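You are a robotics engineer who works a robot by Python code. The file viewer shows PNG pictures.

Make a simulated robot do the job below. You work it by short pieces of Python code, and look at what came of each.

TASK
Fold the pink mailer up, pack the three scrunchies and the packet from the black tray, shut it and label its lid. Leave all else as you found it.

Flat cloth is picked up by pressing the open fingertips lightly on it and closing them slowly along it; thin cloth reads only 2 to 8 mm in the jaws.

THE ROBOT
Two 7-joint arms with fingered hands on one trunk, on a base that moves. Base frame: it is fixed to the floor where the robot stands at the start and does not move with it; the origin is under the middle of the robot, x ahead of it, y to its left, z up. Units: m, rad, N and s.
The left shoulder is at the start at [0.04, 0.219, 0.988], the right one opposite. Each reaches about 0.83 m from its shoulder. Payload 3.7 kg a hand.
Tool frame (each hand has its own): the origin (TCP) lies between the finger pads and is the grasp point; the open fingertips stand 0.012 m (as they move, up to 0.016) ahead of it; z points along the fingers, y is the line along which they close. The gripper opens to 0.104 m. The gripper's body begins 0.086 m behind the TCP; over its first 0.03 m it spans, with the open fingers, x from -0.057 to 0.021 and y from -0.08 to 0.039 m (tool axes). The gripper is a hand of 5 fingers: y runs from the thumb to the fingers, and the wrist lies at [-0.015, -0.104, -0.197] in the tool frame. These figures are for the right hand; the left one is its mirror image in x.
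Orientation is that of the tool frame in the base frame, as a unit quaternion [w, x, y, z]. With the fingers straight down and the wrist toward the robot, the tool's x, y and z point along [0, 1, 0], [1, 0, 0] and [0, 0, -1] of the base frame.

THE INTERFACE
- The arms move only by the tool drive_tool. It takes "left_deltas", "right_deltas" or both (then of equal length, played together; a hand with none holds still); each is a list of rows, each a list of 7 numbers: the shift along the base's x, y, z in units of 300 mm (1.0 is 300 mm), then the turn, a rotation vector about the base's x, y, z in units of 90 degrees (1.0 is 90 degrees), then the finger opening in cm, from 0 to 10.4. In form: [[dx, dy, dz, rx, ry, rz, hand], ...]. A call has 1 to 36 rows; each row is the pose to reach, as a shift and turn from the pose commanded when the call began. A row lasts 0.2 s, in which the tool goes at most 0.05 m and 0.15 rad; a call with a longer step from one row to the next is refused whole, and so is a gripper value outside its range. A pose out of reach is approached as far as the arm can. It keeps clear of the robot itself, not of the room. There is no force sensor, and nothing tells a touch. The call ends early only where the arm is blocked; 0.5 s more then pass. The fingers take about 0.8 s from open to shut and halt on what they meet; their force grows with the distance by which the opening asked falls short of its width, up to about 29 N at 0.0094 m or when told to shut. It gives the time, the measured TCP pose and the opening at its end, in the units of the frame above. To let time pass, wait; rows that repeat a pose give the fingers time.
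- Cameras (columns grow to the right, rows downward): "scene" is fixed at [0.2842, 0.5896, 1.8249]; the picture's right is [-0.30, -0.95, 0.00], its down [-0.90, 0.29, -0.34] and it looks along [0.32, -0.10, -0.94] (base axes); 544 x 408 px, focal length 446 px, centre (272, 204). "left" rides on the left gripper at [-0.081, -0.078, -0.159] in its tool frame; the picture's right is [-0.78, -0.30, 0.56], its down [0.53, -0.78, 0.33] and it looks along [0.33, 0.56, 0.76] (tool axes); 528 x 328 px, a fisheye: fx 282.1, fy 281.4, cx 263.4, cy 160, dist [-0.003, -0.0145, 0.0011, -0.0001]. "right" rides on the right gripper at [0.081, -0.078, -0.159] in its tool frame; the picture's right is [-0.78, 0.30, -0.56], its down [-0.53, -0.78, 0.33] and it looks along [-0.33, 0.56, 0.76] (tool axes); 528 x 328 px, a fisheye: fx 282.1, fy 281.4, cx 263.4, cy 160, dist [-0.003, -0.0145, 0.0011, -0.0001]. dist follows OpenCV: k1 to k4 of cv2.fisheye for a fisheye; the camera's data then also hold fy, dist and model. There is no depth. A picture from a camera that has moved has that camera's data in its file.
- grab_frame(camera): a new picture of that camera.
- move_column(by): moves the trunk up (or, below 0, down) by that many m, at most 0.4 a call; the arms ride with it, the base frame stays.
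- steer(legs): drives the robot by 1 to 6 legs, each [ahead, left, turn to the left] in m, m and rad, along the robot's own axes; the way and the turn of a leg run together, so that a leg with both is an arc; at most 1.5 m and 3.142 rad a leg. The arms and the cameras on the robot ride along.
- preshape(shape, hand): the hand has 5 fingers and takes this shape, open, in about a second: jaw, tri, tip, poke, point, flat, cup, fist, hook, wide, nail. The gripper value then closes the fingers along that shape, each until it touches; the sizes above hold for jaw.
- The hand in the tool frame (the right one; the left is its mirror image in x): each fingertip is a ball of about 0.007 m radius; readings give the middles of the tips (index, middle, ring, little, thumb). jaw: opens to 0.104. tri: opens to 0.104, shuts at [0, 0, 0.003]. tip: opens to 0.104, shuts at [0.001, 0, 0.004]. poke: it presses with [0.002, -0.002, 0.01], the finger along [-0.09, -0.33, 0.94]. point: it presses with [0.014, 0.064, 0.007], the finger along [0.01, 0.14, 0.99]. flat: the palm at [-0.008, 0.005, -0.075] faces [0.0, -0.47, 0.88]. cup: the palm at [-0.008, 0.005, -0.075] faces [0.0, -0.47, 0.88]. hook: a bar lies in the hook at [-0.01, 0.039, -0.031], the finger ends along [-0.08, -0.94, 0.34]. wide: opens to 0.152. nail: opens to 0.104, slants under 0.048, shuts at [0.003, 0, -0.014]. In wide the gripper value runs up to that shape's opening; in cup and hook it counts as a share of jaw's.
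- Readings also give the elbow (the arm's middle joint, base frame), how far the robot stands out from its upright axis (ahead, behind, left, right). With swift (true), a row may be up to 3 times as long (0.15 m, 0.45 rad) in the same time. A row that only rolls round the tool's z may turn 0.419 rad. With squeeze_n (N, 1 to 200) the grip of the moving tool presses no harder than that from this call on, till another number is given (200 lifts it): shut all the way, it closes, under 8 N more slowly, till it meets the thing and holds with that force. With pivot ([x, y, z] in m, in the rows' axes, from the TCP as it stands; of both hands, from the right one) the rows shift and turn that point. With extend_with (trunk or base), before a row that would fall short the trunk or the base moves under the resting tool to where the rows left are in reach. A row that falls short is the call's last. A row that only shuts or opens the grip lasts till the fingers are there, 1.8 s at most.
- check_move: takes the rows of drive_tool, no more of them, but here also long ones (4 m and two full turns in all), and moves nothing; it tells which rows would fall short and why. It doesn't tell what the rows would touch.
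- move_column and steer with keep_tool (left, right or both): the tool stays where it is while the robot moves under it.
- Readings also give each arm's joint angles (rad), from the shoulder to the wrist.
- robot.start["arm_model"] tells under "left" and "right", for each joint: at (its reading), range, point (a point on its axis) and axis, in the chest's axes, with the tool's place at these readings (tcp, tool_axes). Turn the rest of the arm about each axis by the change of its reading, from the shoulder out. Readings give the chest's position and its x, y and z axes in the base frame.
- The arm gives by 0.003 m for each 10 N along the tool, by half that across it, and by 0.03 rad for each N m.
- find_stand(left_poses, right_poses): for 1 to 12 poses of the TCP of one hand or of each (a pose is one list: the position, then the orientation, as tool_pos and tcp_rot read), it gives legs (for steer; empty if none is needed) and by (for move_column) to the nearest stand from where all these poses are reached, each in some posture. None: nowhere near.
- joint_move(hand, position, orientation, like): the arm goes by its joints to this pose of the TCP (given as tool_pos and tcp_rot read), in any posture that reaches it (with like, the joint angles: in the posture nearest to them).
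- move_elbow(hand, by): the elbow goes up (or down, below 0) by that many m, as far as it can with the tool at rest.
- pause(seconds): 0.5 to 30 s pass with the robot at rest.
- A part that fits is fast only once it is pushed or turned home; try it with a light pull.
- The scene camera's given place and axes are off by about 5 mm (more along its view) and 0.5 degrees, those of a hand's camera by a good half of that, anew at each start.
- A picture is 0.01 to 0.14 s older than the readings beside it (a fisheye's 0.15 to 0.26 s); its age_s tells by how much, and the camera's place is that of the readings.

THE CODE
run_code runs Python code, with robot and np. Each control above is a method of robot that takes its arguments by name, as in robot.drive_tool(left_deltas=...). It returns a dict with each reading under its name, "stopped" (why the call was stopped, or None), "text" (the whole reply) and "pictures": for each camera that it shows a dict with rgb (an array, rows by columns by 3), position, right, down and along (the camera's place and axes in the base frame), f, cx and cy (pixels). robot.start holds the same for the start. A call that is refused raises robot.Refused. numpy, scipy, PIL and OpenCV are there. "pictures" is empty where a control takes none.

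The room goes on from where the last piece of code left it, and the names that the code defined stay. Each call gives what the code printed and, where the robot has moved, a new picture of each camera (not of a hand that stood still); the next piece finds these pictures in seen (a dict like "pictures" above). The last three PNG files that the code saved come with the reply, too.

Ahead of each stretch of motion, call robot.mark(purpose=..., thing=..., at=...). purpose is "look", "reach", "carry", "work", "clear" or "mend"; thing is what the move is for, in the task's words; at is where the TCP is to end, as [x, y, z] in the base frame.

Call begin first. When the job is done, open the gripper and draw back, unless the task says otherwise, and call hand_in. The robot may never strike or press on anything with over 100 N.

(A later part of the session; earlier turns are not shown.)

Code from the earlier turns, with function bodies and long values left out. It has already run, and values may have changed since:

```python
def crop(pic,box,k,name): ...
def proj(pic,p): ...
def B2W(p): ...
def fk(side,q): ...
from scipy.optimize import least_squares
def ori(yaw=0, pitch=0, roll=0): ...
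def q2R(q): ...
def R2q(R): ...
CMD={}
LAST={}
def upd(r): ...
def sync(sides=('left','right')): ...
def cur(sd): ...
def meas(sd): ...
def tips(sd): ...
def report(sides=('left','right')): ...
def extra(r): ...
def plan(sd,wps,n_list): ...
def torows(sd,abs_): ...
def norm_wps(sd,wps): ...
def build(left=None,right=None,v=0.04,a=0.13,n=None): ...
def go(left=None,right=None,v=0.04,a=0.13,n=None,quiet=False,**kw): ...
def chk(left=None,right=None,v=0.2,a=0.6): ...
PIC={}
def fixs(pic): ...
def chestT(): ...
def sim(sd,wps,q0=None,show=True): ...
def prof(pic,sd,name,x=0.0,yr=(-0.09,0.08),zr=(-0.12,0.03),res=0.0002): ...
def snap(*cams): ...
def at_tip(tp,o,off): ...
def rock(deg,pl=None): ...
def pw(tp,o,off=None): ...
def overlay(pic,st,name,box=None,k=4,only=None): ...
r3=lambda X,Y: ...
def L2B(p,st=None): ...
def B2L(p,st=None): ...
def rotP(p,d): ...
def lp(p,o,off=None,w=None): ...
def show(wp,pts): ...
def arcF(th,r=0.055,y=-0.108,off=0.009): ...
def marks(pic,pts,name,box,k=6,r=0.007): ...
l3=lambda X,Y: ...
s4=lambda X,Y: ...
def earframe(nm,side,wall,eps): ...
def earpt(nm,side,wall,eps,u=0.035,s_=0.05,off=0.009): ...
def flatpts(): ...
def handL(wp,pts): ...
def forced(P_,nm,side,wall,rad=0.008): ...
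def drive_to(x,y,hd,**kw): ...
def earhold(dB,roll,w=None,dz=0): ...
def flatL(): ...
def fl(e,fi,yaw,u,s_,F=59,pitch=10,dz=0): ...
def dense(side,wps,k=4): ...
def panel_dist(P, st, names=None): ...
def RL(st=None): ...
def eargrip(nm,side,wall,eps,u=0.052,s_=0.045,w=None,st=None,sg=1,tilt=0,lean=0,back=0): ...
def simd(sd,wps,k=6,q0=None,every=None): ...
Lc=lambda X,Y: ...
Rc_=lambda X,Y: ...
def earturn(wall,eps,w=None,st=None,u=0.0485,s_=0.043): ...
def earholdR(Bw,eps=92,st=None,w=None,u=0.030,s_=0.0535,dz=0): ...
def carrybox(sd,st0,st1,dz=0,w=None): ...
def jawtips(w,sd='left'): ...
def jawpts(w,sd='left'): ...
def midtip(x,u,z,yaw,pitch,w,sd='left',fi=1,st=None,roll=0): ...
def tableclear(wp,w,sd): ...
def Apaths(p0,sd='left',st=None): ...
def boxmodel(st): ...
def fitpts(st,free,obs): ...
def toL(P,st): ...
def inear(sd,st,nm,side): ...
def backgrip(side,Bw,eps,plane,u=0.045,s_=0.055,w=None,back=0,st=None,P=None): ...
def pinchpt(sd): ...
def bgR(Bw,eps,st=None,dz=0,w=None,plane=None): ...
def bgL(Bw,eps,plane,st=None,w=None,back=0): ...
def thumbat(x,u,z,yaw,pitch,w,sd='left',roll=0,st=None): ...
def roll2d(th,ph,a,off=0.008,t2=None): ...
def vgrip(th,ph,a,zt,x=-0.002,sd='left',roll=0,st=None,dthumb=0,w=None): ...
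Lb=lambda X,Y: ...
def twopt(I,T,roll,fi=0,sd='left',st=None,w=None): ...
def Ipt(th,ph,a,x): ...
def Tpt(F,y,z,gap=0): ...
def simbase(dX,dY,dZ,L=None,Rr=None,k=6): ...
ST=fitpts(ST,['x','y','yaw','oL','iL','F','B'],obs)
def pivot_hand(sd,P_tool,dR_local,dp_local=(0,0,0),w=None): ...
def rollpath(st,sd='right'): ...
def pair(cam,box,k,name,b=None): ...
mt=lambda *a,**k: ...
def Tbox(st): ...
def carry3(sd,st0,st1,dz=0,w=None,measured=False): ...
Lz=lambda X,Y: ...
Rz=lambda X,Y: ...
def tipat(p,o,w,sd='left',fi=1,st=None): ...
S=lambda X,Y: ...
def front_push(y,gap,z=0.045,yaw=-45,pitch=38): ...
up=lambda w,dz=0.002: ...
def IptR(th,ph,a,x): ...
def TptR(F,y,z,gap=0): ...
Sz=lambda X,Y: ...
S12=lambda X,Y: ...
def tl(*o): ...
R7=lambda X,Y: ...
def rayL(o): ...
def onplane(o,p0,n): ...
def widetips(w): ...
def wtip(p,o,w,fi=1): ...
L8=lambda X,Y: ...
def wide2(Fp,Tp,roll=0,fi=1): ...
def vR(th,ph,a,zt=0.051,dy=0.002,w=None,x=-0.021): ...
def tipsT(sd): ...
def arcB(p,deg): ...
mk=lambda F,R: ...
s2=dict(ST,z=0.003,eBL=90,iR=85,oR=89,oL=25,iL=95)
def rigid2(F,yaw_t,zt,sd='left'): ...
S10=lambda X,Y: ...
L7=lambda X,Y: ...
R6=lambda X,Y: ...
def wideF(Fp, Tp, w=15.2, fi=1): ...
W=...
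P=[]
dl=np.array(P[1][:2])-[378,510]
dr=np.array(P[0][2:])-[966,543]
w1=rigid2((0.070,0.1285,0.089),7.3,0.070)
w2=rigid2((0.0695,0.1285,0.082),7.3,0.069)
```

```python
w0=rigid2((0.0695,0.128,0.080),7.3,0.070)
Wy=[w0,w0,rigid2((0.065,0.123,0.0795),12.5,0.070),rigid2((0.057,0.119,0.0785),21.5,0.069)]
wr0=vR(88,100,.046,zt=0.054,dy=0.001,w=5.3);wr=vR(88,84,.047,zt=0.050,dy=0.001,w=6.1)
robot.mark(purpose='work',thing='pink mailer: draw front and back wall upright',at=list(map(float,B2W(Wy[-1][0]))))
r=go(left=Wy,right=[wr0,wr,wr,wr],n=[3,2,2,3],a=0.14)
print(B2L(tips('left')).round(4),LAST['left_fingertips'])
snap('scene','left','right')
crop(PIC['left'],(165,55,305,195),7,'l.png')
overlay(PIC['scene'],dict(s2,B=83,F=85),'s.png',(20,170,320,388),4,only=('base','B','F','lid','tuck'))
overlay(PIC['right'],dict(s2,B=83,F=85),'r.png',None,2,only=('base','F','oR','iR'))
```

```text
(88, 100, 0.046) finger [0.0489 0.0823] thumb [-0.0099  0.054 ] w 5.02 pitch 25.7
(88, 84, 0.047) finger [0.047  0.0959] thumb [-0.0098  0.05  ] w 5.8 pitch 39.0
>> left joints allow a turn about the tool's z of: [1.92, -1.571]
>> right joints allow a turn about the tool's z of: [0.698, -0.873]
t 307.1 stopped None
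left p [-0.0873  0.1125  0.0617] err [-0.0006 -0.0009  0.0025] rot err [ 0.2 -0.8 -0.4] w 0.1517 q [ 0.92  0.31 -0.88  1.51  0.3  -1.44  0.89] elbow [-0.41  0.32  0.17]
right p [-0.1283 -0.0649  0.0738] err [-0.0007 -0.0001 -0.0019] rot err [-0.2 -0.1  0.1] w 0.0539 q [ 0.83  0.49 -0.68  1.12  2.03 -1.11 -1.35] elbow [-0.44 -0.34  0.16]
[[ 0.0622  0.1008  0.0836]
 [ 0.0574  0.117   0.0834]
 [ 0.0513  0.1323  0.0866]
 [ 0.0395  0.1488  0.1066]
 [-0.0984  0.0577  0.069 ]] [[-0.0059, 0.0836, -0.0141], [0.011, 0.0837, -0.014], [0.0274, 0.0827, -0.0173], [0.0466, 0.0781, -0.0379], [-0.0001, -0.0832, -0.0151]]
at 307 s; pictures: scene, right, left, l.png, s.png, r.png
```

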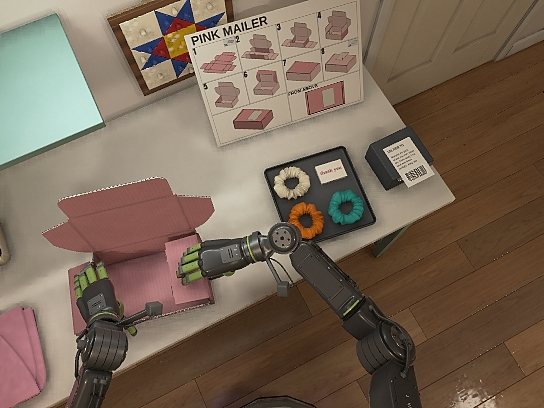

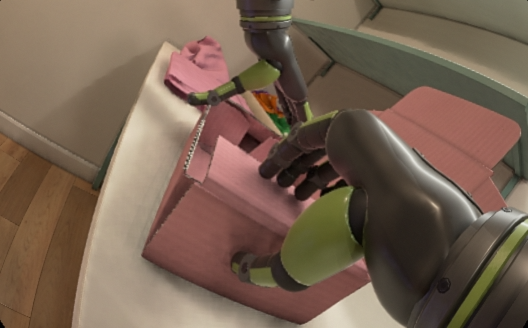

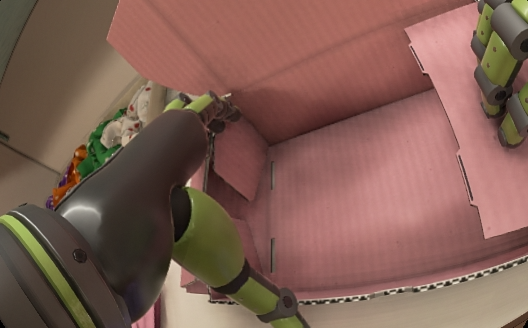

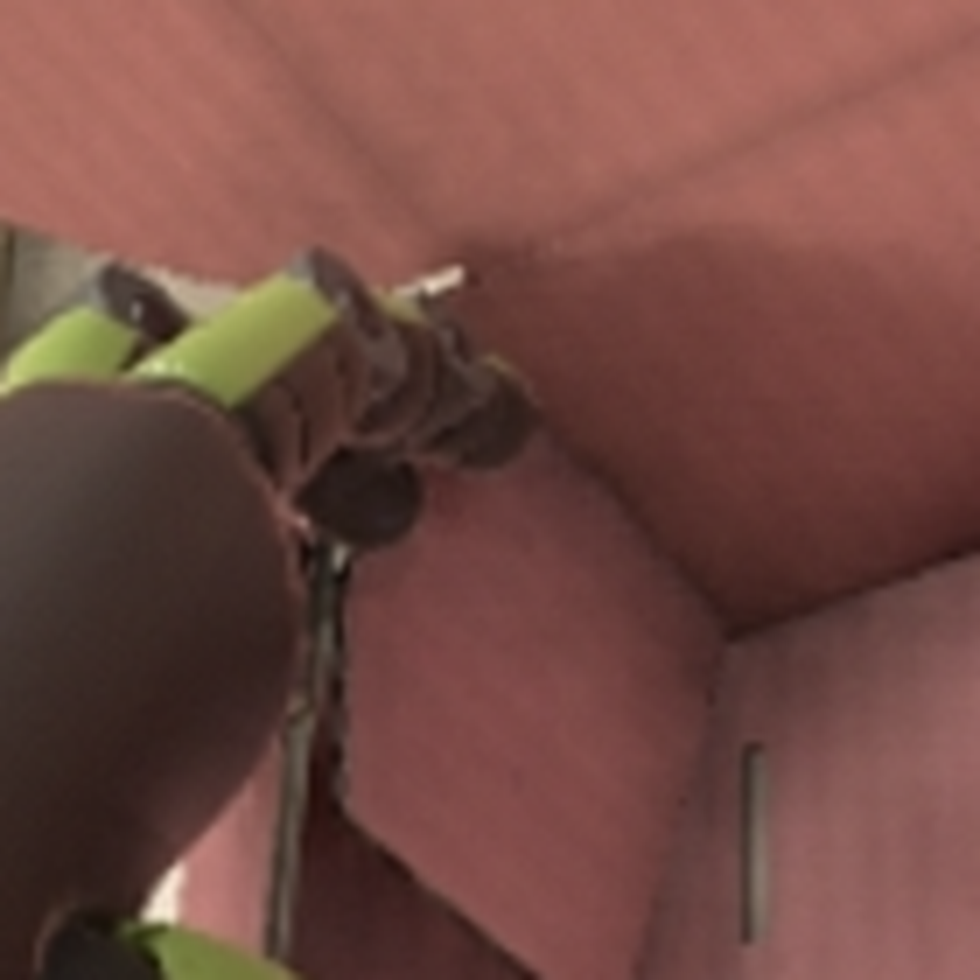

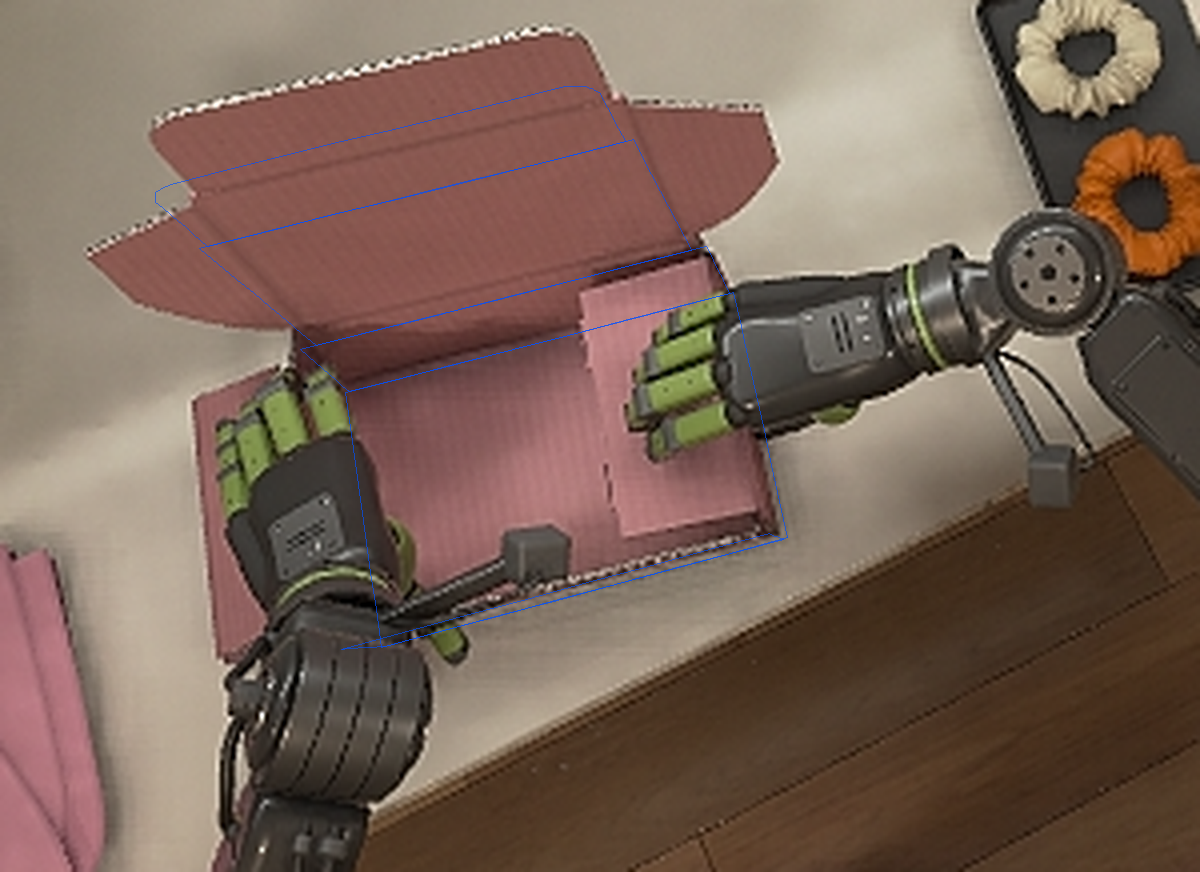

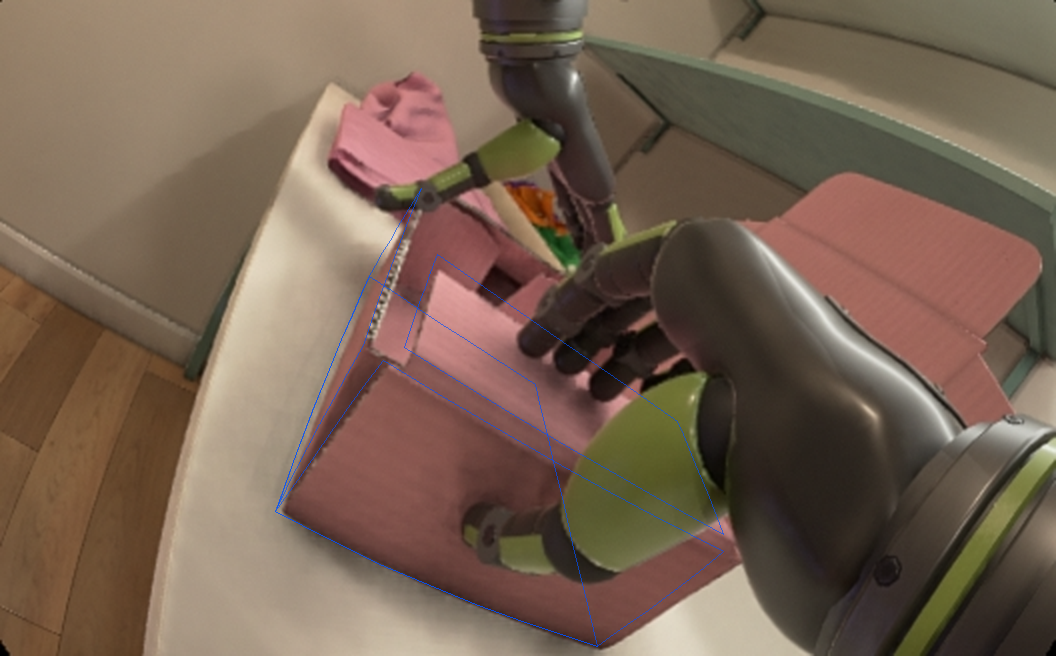

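```python
print(LAST['right_fingertips'],LAST['right_width'],CMD['right'][2]);print(B2L(tips('right')).round(4))
crop(PIC['left'],(0,0,528,328),2,'l.png')
obs=[S(193,195)+('lid',2),S(613,97)+('lid',3),S(293,330)+('B',2),Rc_(286,513)+('base',0),Rc_(600,648)+('base',1),Lc(538,291)+('base',2),Rc_(372,345)+('F',3),Lc(418,603)+('F',2),Rc_(441,270)+('iR',3),Rc_(391,364)+('oR',3)]
print([B2L(p).round(3).tolist() for p in boxmodel(s2)['oR']],[B2L(p).round(3).tolist() for p in boxmodel(s2)['iR']])
s4=fitpts(dict(s2,B=78,F=85),['x','y','yaw','B','F','oR','iR'],obs)
overlay(PIC['left'],s4,'l.png',None,2,only=('base','B','F','lid','eBL','iR'))
```

```text
[[0.0061, 0.0322, 0.0041], [-0.0102, 0.034, 0.0045], [-0.0275, 0.0302, -0.0001], [-0.0416, 0.0322, -0.0114], [-0.0009, -0.036, 0.0031]] 0.0539 6.1
[[-0.0279 -0.0717  0.0903]
 [-0.0116 -0.07    0.0911]
 [ 0.0057 -0.0758  0.0924]
 [ 0.0198 -0.0811  0.1026]
 [-0.0207 -0.1262  0.0493]]
[[-0.076, -0.12, 0.004], [0.076, -0.12, 0.004], [0.076, -0.121, 0.079], [-0.076, -0.121, 0.079]] [[-0.073, -0.117, 0.084], [0.073, -0.117, 0.084], [0.07, -0.045, 0.092], [-0.07, -0.045, 0.092]]
{'x': -0.0816, 'y': 0.0295, 'yaw': -12.4161, 'B': 77.0196, 'F': 84.1302, 'oR': 87.363, 'iR': 90.171} res [ 0.4  0.4  2.6 -0.5  0.8 -0.4  0.  -1.3  1.  -1.3 -0.   0.8 -0.2 -0.2  0.7 -0.4 -0.9 -0.7  1.2  0.5]
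at 307 s; pictures: l.png
```

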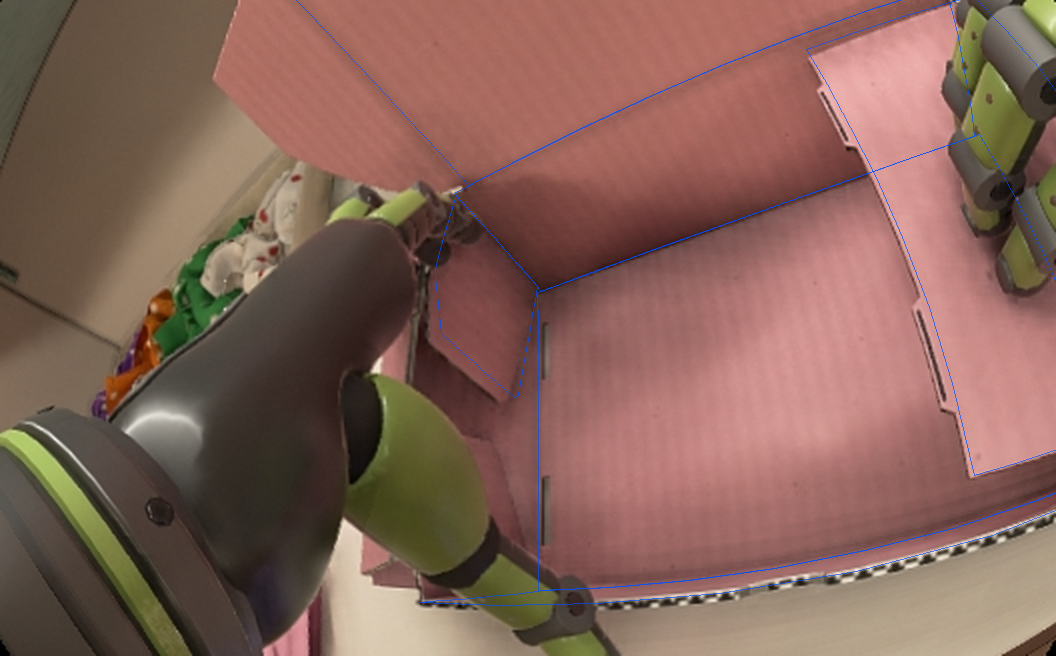

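```python
ST.update(x=s4['x'],y=s4['y'],yaw=s4['yaw'],B=77,F=84)
wr=vR(87,76,.047,zt=0.050,dy=0.0,w=6.8,x=-0.024)
r=go(right=[wr],n=[2],squeeze_n=4)
print(LAST['right_fingertips'],B2L(tips('left')).round(4))
c1=B2L(cur('left')[0])+(RL().T@cur('left')[1])@tipsT('left')[1];print(c1)
w3=rigid2(c1+[-0.007,0.001,-0.0005],26,0.069)
print(handL(w3,tipsT('left'))[[1,4]].round(4))
if LAST['right_width']>0.064:
    r=go(left=[w3],n=[3])
print(B2L(tips('left')).round(4),LAST['left_fingertips'],LAST['right_width'])
snap('scene','left','right')
crop(PIC['left'],(165,55,305,195),7,'l.png')
s2.update(x=ST['x'],y=ST['y'],yaw=ST['yaw'])
overlay(PIC['scene'],dict(s2,B=81,F=84),'s.png',(20,170,320,388),4,only=('base','B','F','lid','tuck'))
overlay(PIC['right'],dict(s2,B=81,F=84),'r.png',None,2,only=('base','F','oR','iR'))
```

```text
(87, 76, 0.047) finger [0.0424 0.1031] thumb [-0.0106  0.05  ] w 6.0 pitch 45.1
>> right joints allow a turn about the tool's z of: [0.698, -1.047]
t 308.1 stopped None
right p [-0.1285 -0.065   0.0816] err [-0.0016 -0.0004  0.0006] rot err [-0.2  0.1  0. ] w 0.0683 q [ 0.78  0.47 -0.62  1.1   2.1  -1.12 -1.43] elbow [-0.45 -0.34  0.15]
[[0.0056, 0.0393, 0.0044], [-0.0118, 0.0414, 0.0037], [-0.0281, 0.0406, 0.0005], [-0.0417, 0.0424, -0.0113], [0.0007, -0.0444, 0.0031]] [[ 0.056   0.0987  0.084 ]
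 [ 0.0497  0.1147  0.0826]
 [ 0.0449  0.1301  0.087 ]
 [ 0.0328  0.1465  0.107 ]
 [-0.1041  0.0541  0.0693]]
[0.0505 0.1166 0.0785]
[[ 0.0435  0.1176  0.078 ]
 [-0.1054  0.045   0.069 ]]
>> left joints allow a turn about the tool's z of: [2.094, -1.571]
t 309.3 stopped None
left p [-0.0912  0.1082  0.0627] err [ 0.0009 -0.0021  0.0031] rot err [ 0.1 -0.9 -0.4] w 0.1512 q [ 0.92  0.28 -0.88  1.51  0.26 -1.5   0.95] elbow [-0.4   0.31  0.17]
[[ 0.0522  0.0997  0.0838]
 [ 0.046   0.1139  0.0821]
 [ 0.0401  0.1312  0.087 ]
 [ 0.0259  0.1459  0.1067]
 [-0.1031  0.0422  0.0705]] [[-0.0059, 0.0836, -0.0141], [0.0096, 0.0829, -0.0126], [0.0279, 0.0842, -0.0175], [0.0466, 0.0781, -0.0379], [-0.002, -0.0825, -0.0147]] 0.068
at 310 s; pictures: scene, right, left, l.png, s.png, r.png
```

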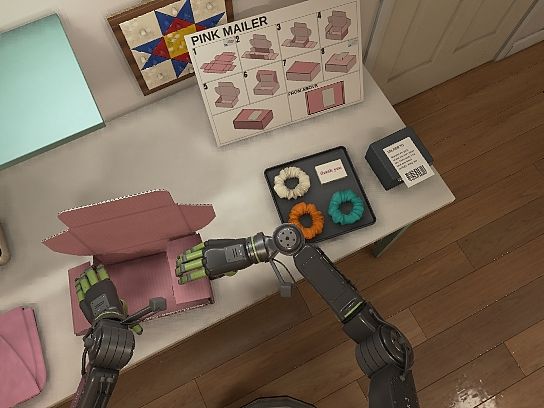

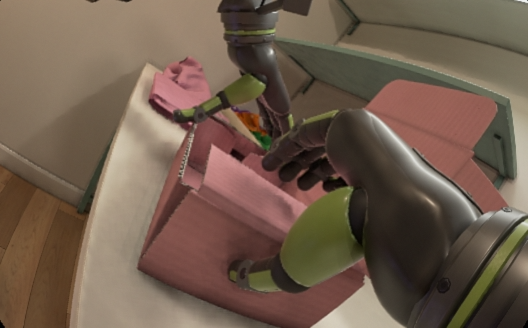

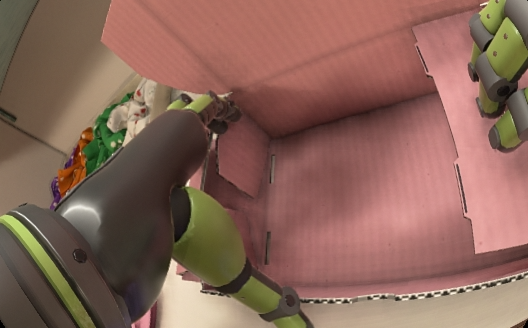

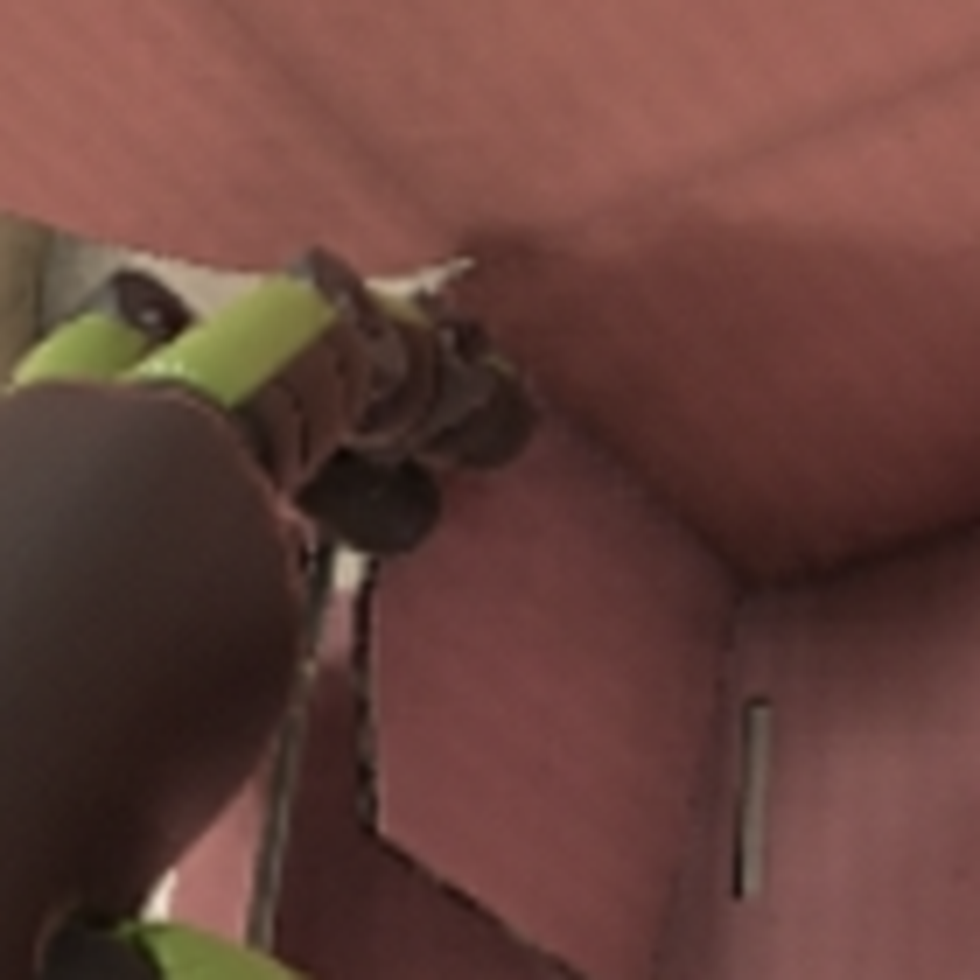

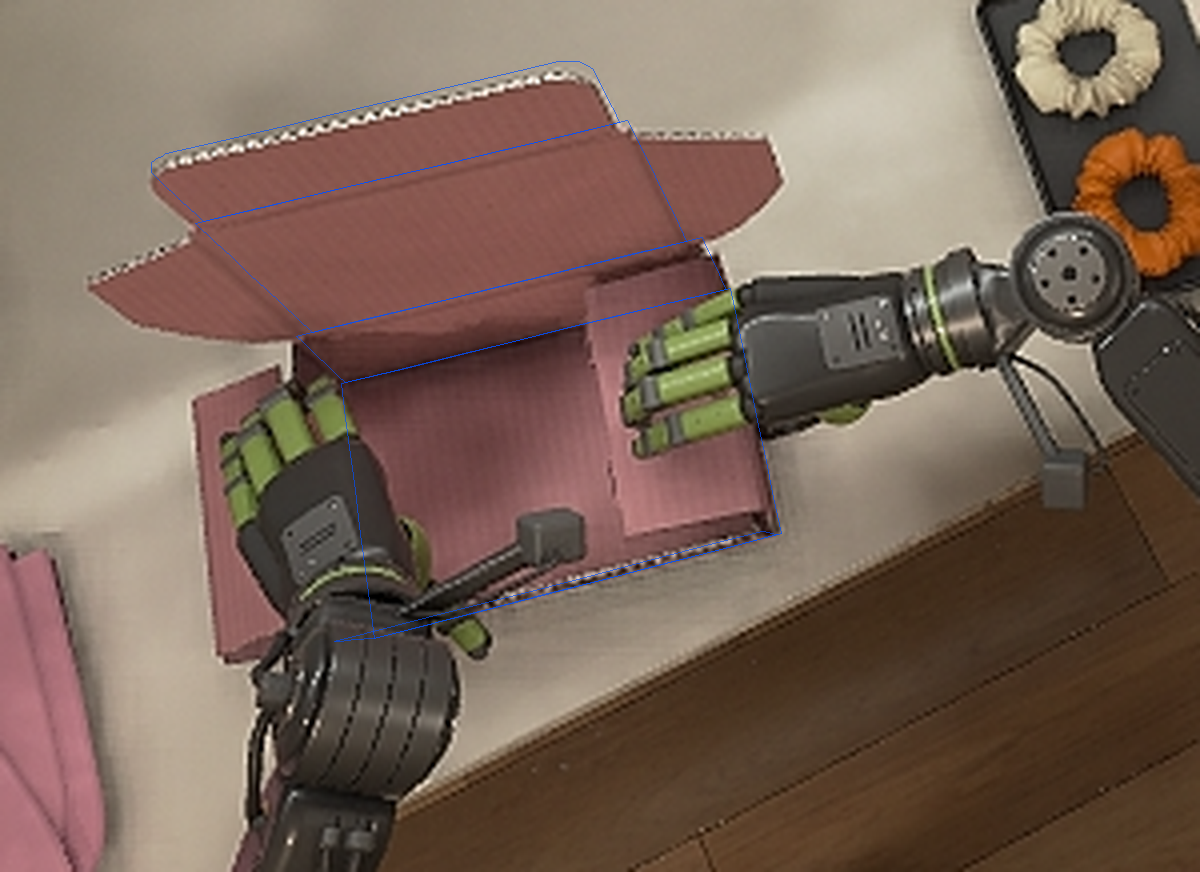

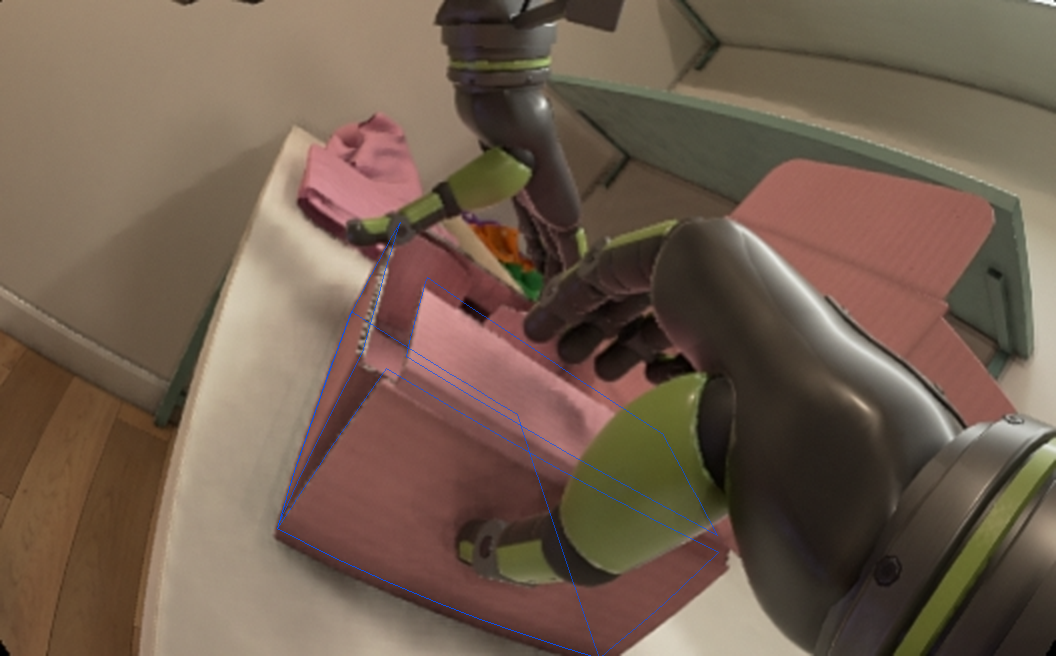

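```python
Wy=[rigid2((0.038,0.118,0.0765),32,0.068),rigid2((0.032,0.118,0.075),38.5,0.067)]
for w in Wy: print(handL(w,tipsT('left'))[[1,2,4]].round(4).tolist(),handL(w,[[-0.081,-0.078,-0.159]]).round(3))
cam=handL(Wy[-1],[[-0.081,-0.078,-0.159]])[0]
for a in [(88,102,.045,0.05),(89,135,.043,0.049),(89,154,.04,0.046),(90,167,.039,0.042)]:
    w=vR(*a,0.0,x=-0.024);P_,Rd=jawpts(w[2],'right');print('clear',(np.linalg.norm(handL(w,P_)-cam,axis=1)-Rd-0.022).min().round(3))
simd('left',Wy)
r=go(left=Wy,n=[3,3])
print(B2L(tips('left')).round(4),LAST['left_fingertips'],LAST['right_width'])
snap('scene','left','right')
crop(PIC['left'],(165,55,305,195),7,'l.png')
overlay(PIC['scene'],dict(s2,B=88,F=88),'s.png',(20,170,320,388),4,only=('base','B','F','lid','tuck'))
overlay(PIC['right'],dict(s2,B=88,F=88),'r.png',None,2,only=('base','F','oR','iR'))
```

```text
[[0.038, 0.118, 0.0765], [0.0303, 0.1346, 0.0814], [-0.1024, 0.0302, 0.068]] [[-0.07  -0.041  0.213]]
[[0.032, 0.118, 0.075], [0.0224, 0.1337, 0.0799], [-0.0976, 0.0149, 0.067]] [[-0.057 -0.052  0.212]]
(88, 102, 0.045) finger [0.048  0.0808] thumb [-0.0098  0.05  ] w 5.04 pitch 28.1
clear 0.053
(89, 135, 0.043) finger [0.0411 0.055 ] thumb [-0.0089  0.049 ] w 3.53 pitch 6.8
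clear 0.049
(89, 154, 0.04) finger [0.0303 0.0461] thumb [-0.0088  0.046 ] w 2.41 pitch 0.1
clear 0.055
(90, 167, 0.039) finger [0.023 0.041] thumb [-0.008  0.042] w 1.6 pitch -1.8
clear 0.061
left [-0.095  0.105  0.059] [ 0.92  0.25 -0.88  1.49  0.21 -1.57  1.04] e 0.0 elb [-0.4   0.3   0.16] wr [-0.21  0.09  0.25]
left [-0.097  0.098  0.057] [ 0.93  0.19 -0.89  1.44  0.15 -1.64  1.14] e 0.0 elb [-0.4   0.28  0.16] wr [-0.21  0.07  0.25]
>> left joints allow a turn about the tool's z of: [2.269, -1.222]
t 311.3 stopped None
left p [-0.0964  0.0985  0.0623] err [0.001  0.0004 0.0049] rot err [ 0.3 -0.2 -0.8] w 0.1515 q [ 0.93  0.18 -0.89  1.44  0.15 -1.64  1.12] elbow [-0.4   0.28  0.16]
[[ 0.0426  0.1051  0.0819]
 [ 0.0341  0.1181  0.0822]
 [ 0.0258  0.1342  0.0865]
 [ 0.0076  0.1449  0.1051]
 [-0.1018  0.0203  0.0733]] [[-0.0059, 0.0836, -0.0141], [0.0097, 0.0838, -0.0144], [0.0277, 0.0861, -0.0186], [0.0466, 0.0781, -0.0379], [0.0036, -0.0838, -0.0166]] 0.0682
at 311 s; pictures: scene, left, l.png, s.png, r.png
```

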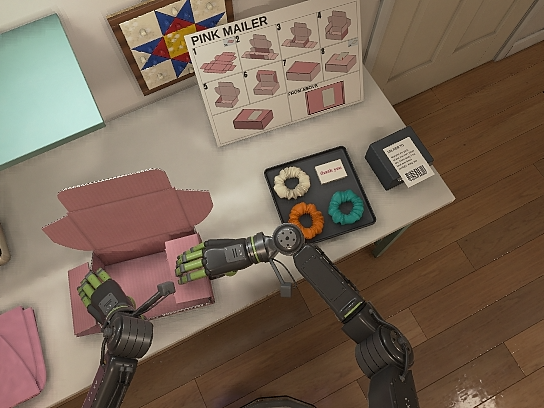

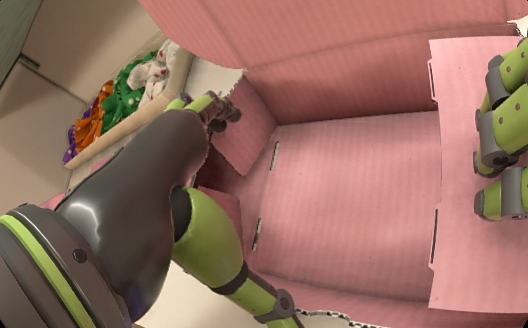

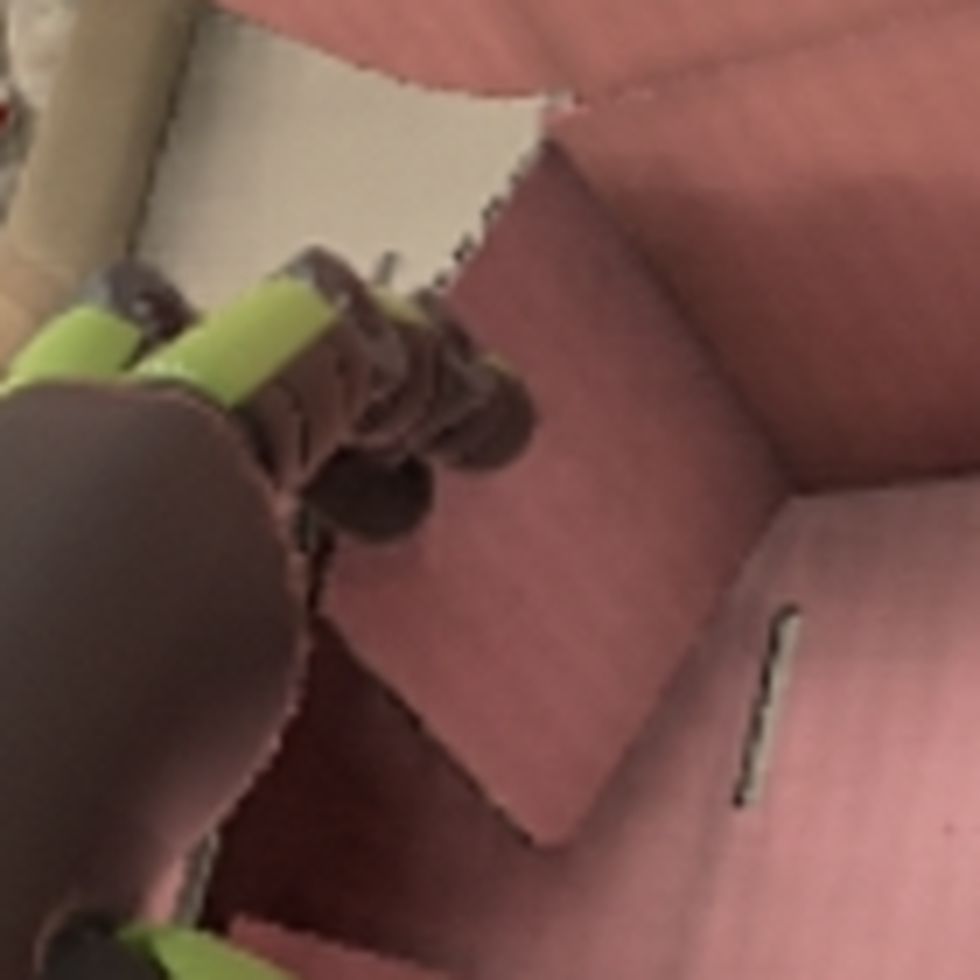

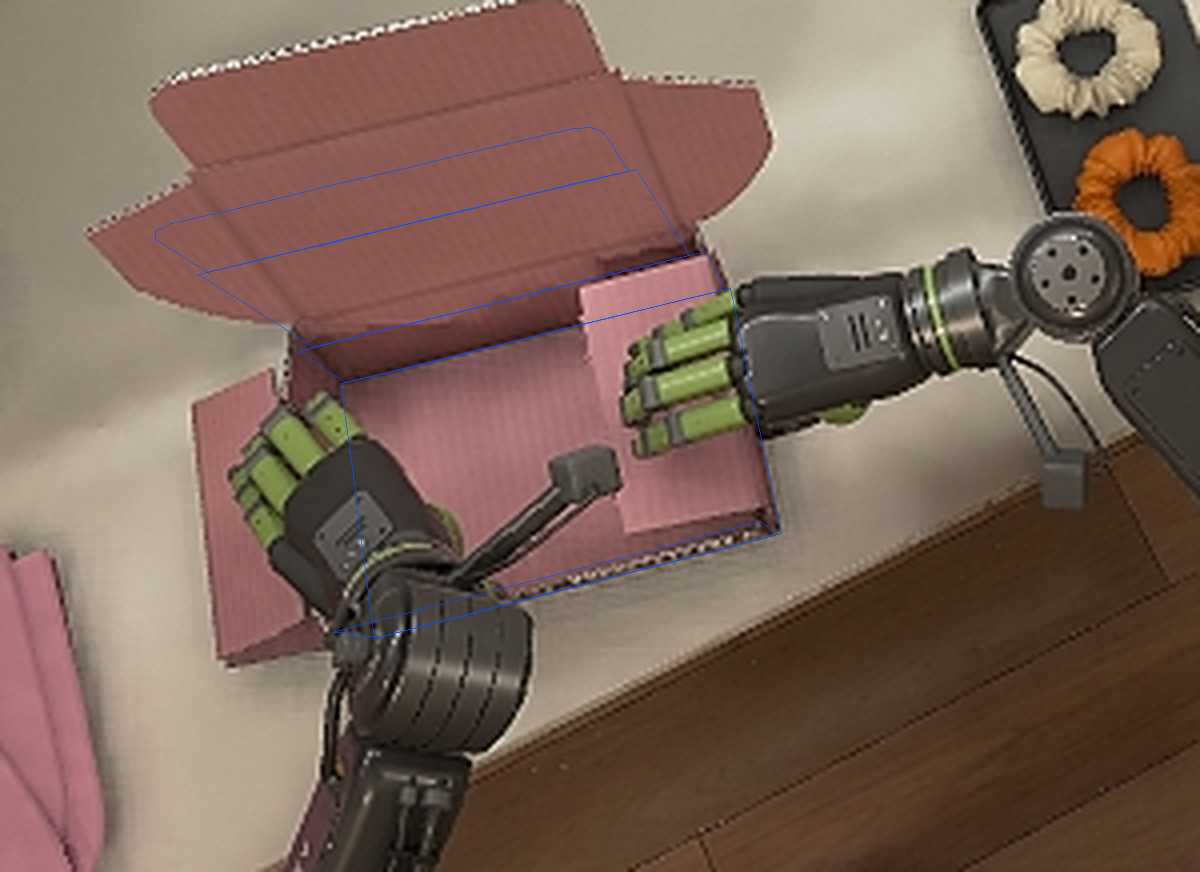

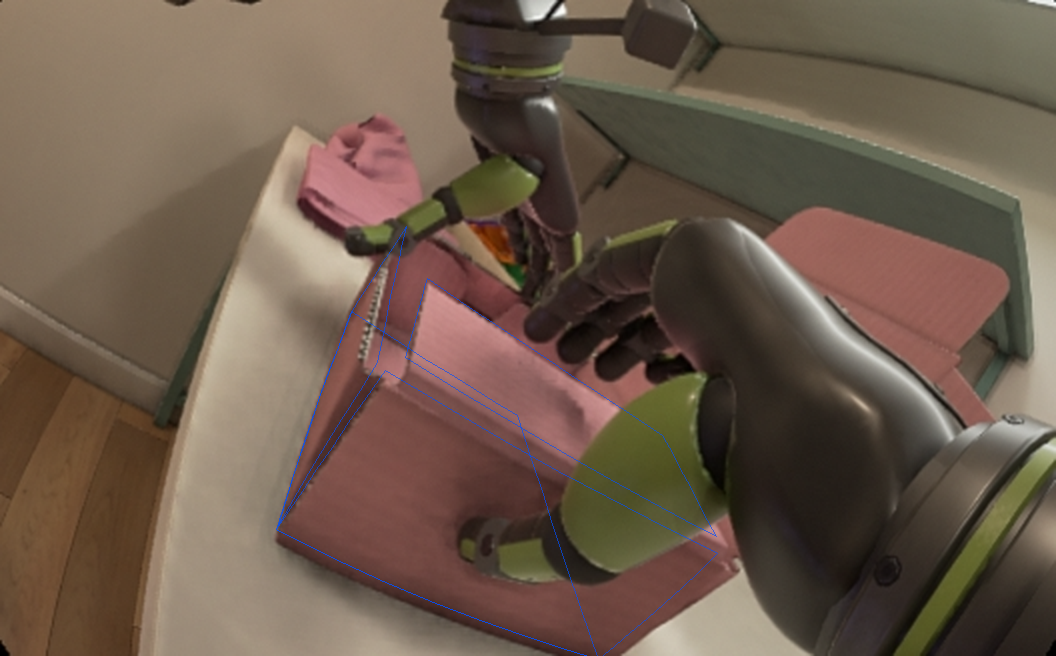

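```python
crop(PIC['left'],(0,0,528,328),2,'l.png')
obs=[S(193,170)+('lid',2),S(612,72)+('lid',3),S(293,325)+('B',2),Rc_(276,538)+('base',0),Lc(556,250)+('base',2),Rc_(362,360)+('F',3),Rc_(427,288)+('iR',3),Rc_(384,381)+('oR',3),Lc(858,82)+('iR',2),Lc(858,614)+('iR',3),Lc(488,146)+('B',2),Lc(505,545)+('base',3)]
s4=fitpts(dict(s2,B=74,F=85),['x','y','yaw','B','F','oR','iR'],obs)
s4=fitpts(s4,['oL','iL'],[S(270,370)+('iL',2),S(193,407)+('iL',1),S(220,663)+('iL',0),S(308,618)+('iL',3)])
M=boxmodel(s4)
for k in ('oL','iL'): print(k,[B2L(p).round(4).tolist() for p in M[k]])
overlay(PIC['left'],s4,'l.png',None,2,only=('base','B','F','lid','eBL','iR','iL'))
overlay(PIC['scene'],s4,'s.png',(20,170,320,388),4,only=('base','B','F','lid','iL','oL','iR'))
```

```text
{'x': -0.0826, 'y': 0.0272, 'yaw': -11.6585, 'B': 73.1578, 'F': 83.4997, 'oR': 87.8872, 'iR': 87.6293} res [ 0.9  1.2  2.1 -0.6  1.4 -0.3  0.8 -0.2  0.3  1.6 -0.   0.1 -1.2 -1.2  2.1 -0.8 -0.7  0.4  1.1  0.3 -0.3 -2.2 -5.9 -0.5]
{'oL': 26.978, 'iL': 115.5235} res [ 0.6  0.2  2.5  0.3  3.2 -0.2 -0.6  1.3]
oL [[-0.0786, 0.116, 0.004], [0.0744, 0.118, 0.004], [0.0735, 0.1853, 0.0383], [-0.0794, 0.1833, 0.0383]]
iL [[-0.076, 0.1839, 0.0447], [0.07, 0.1859, 0.0447], [0.0683, 0.1287, 0.0886], [-0.0727, 0.1269, 0.0886]]
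at 311 s; pictures: l.png, s.png
```

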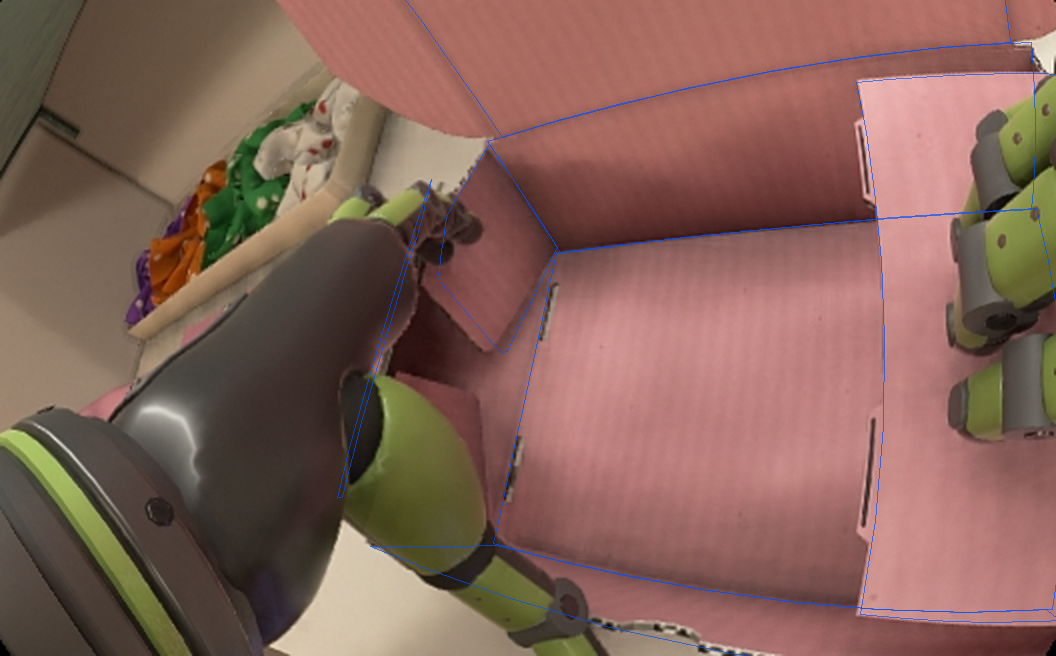

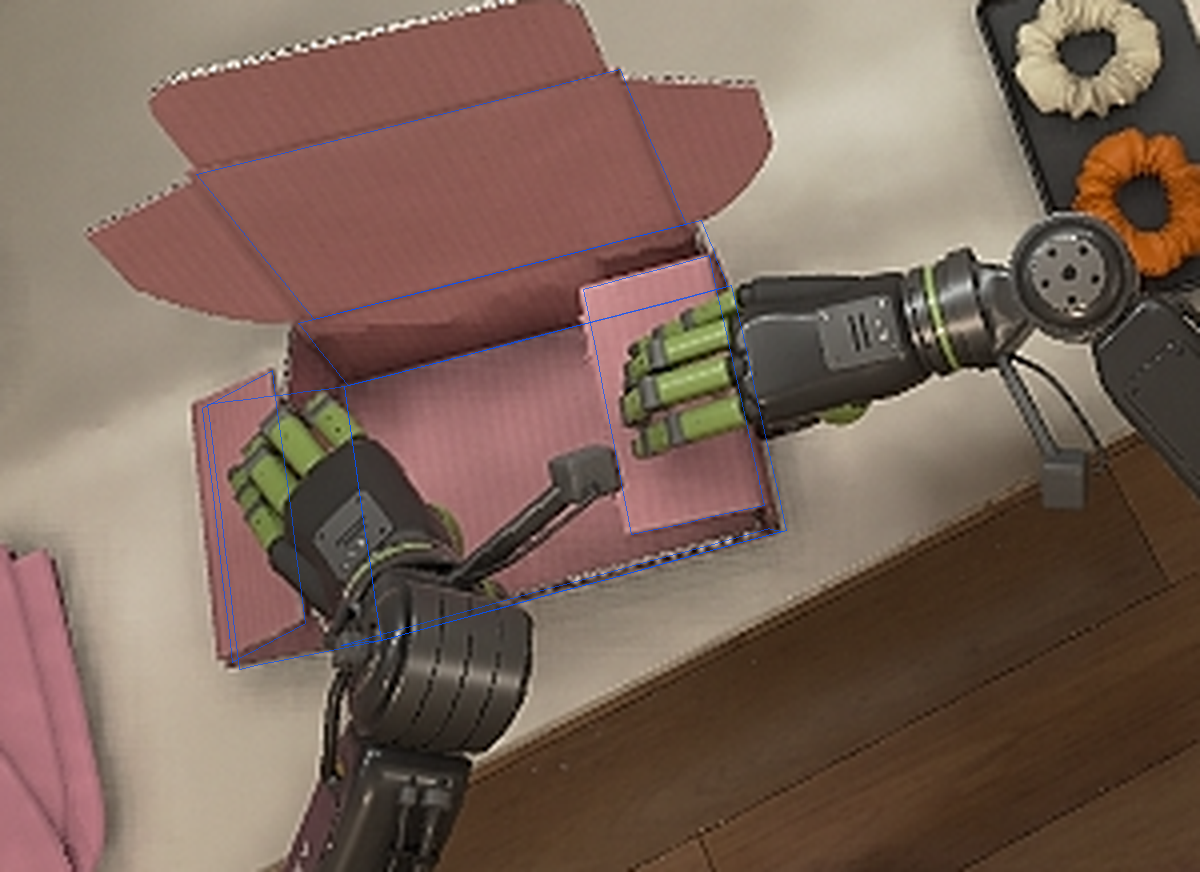

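```python
ST.update(x=-0.083,y=0.0278,yaw=-11.8,B=73,F=83.5);s2.update(x=ST['x'],y=ST['y'],yaw=ST['yaw'])
wr0=vR(88,92,.046,zt=0.052,dy=0.001,w=5.4,x=-0.022);wr1=vR(88,108,.045,zt=0.050,dy=0.001,w=4.4,x=-0.022)
robot.mark(purpose='mend',thing='pink mailer: hold the right fold while the left hand takes the ear again',at=list(map(float,B2W(wr1[0]))))
r=go(right=[wr0,wr1],n=[2,2])
print(B2L(tips('right')).round(4))
```

```text
(88, 92, 0.046) finger [0.0479 0.0891] thumb [-0.0098  0.052 ] w 5.36 pitch 32.8
(88, 108, 0.045) finger [0.0479 0.0757] thumb [-0.0098  0.05  ] w 4.82 pitch 24.0
>> right joints allow a turn about the tool's z of: [3.84, -0.873]
t 312.6 stopped None
right p [-0.1252 -0.0657  0.0698] err [0.0001 0.0014 0.0058] rot err [ 0.7 -0.4  0.1] w 0.056 q [ 0.96  0.52 -0.86  1.16  1.86 -1.09 -1.14] elbow [-0.42 -0.34  0.19]
[[-0.028  -0.0664  0.0809]
 [-0.0118 -0.0638  0.0813]
 [ 0.0051 -0.0701  0.0824]
 [ 0.0205 -0.0748  0.0947]
 [-0.0216 -0.1303  0.0539]]
at 313 s; pictures: scene, right
```

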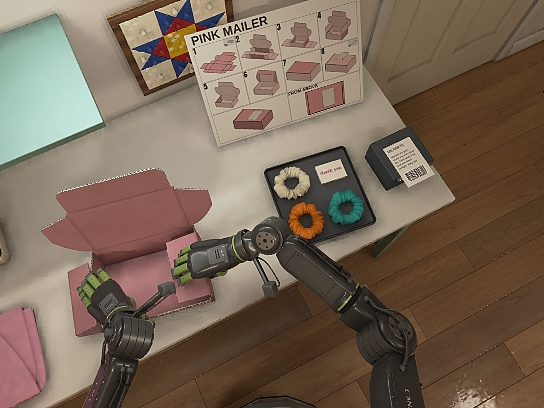

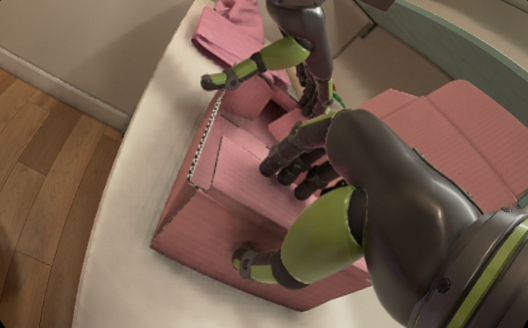

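```python
W=[wideF((0,0.112,0.094),(-0.104,0.024,0.070)),
   wideF((0,0.092,0.098),(-0.104,0.034,0.070)),
   wideF((0,0.084,0.092),(-0.100,0.062,0.070))]
simd('left',W)
robot.mark(purpose='mend',thing='pink mailer: back-left ear and front wall',at=list(map(float,B2W(W[-1][0]))))
r=go(left=W,v=0.012,a=0.12)
print(B2L(tips('left')).round(4),LAST['left_fingertips']);report(('right',))
snap('scene','left','right')
crop(PIC['left'],(0,0,528,328),2,'l.png')
crop(PIC['right'],(170,30,360,160),6,'r.png')
overlay(PIC['scene'],dict(s4,x=ST['x'],y=ST['y'],yaw=ST['yaw']),'s.png',(20,170,320,388),4,only=('base','B','F'))
```

```text
yaw,pitch [28.5  9.1] finger [0.0328 0.112  0.094 ]
yaw,pitch [16.7 10.5] finger [0.0473 0.092  0.098 ]
yaw,pitch [3.5 8.4] finger [0.0615 0.084  0.092 ]
left [-0.1    0.098  0.069] [ 0.91  0.23 -0.92  1.54  0.11 -1.6   1.1 ] e 0.0 elb [-0.41  0.29  0.16] wr [-0.23  0.07  0.25]
left [-0.094  0.091  0.071] [ 0.9   0.3  -0.93  1.58  0.2  -1.44  0.96] e 0.0 elb [-0.41  0.31  0.16] wr [-0.23  0.09  0.25]
left [-0.085  0.098  0.068] [ 0.93  0.37 -0.9   1.54  0.42 -1.27  0.72] e 0.0 elb [-0.41  0.34  0.17] wr [-0.21  0.13  0.25]
>> left joints allow a turn about the tool's z of: [1.745, -1.92]
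t 314.3 stopped None
left p [-0.0865  0.0957  0.0683] err [-0.0017 -0.0022  0.    ] rot err [ 0.3 -0.3  0. ] w 0.1518 q [ 0.93  0.37 -0.92  1.54  0.4  -1.27  0.74] elbow [-0.41  0.34  0.17]
[[ 0.0635  0.0647  0.0948]
 [ 0.0629  0.0809  0.0949]
 [ 0.0599  0.096   0.0968]
 [ 0.0512  0.1164  0.1178]
 [-0.1025  0.0591  0.07  ]] [[-0.0059, 0.0836, -0.0141], [0.0104, 0.084, -0.014], [0.0256, 0.0823, -0.0161], [0.0466, 0.0781, -0.0379], [-0.0013, -0.0842, -0.0146]]
t 314.3 stopped None
right p [-0.1251 -0.0646  0.0705] err [0.0002 0.0025 0.0065] rot err [ 0.7 -0.3  0.1] w 0.0557 q [ 0.96  0.52 -0.86  1.17  1.86 -1.09 -1.14] elbow [-0.42 -0.34  0.19]
at 315 s; pictures: scene, left, l.png, r.png, s.png
```

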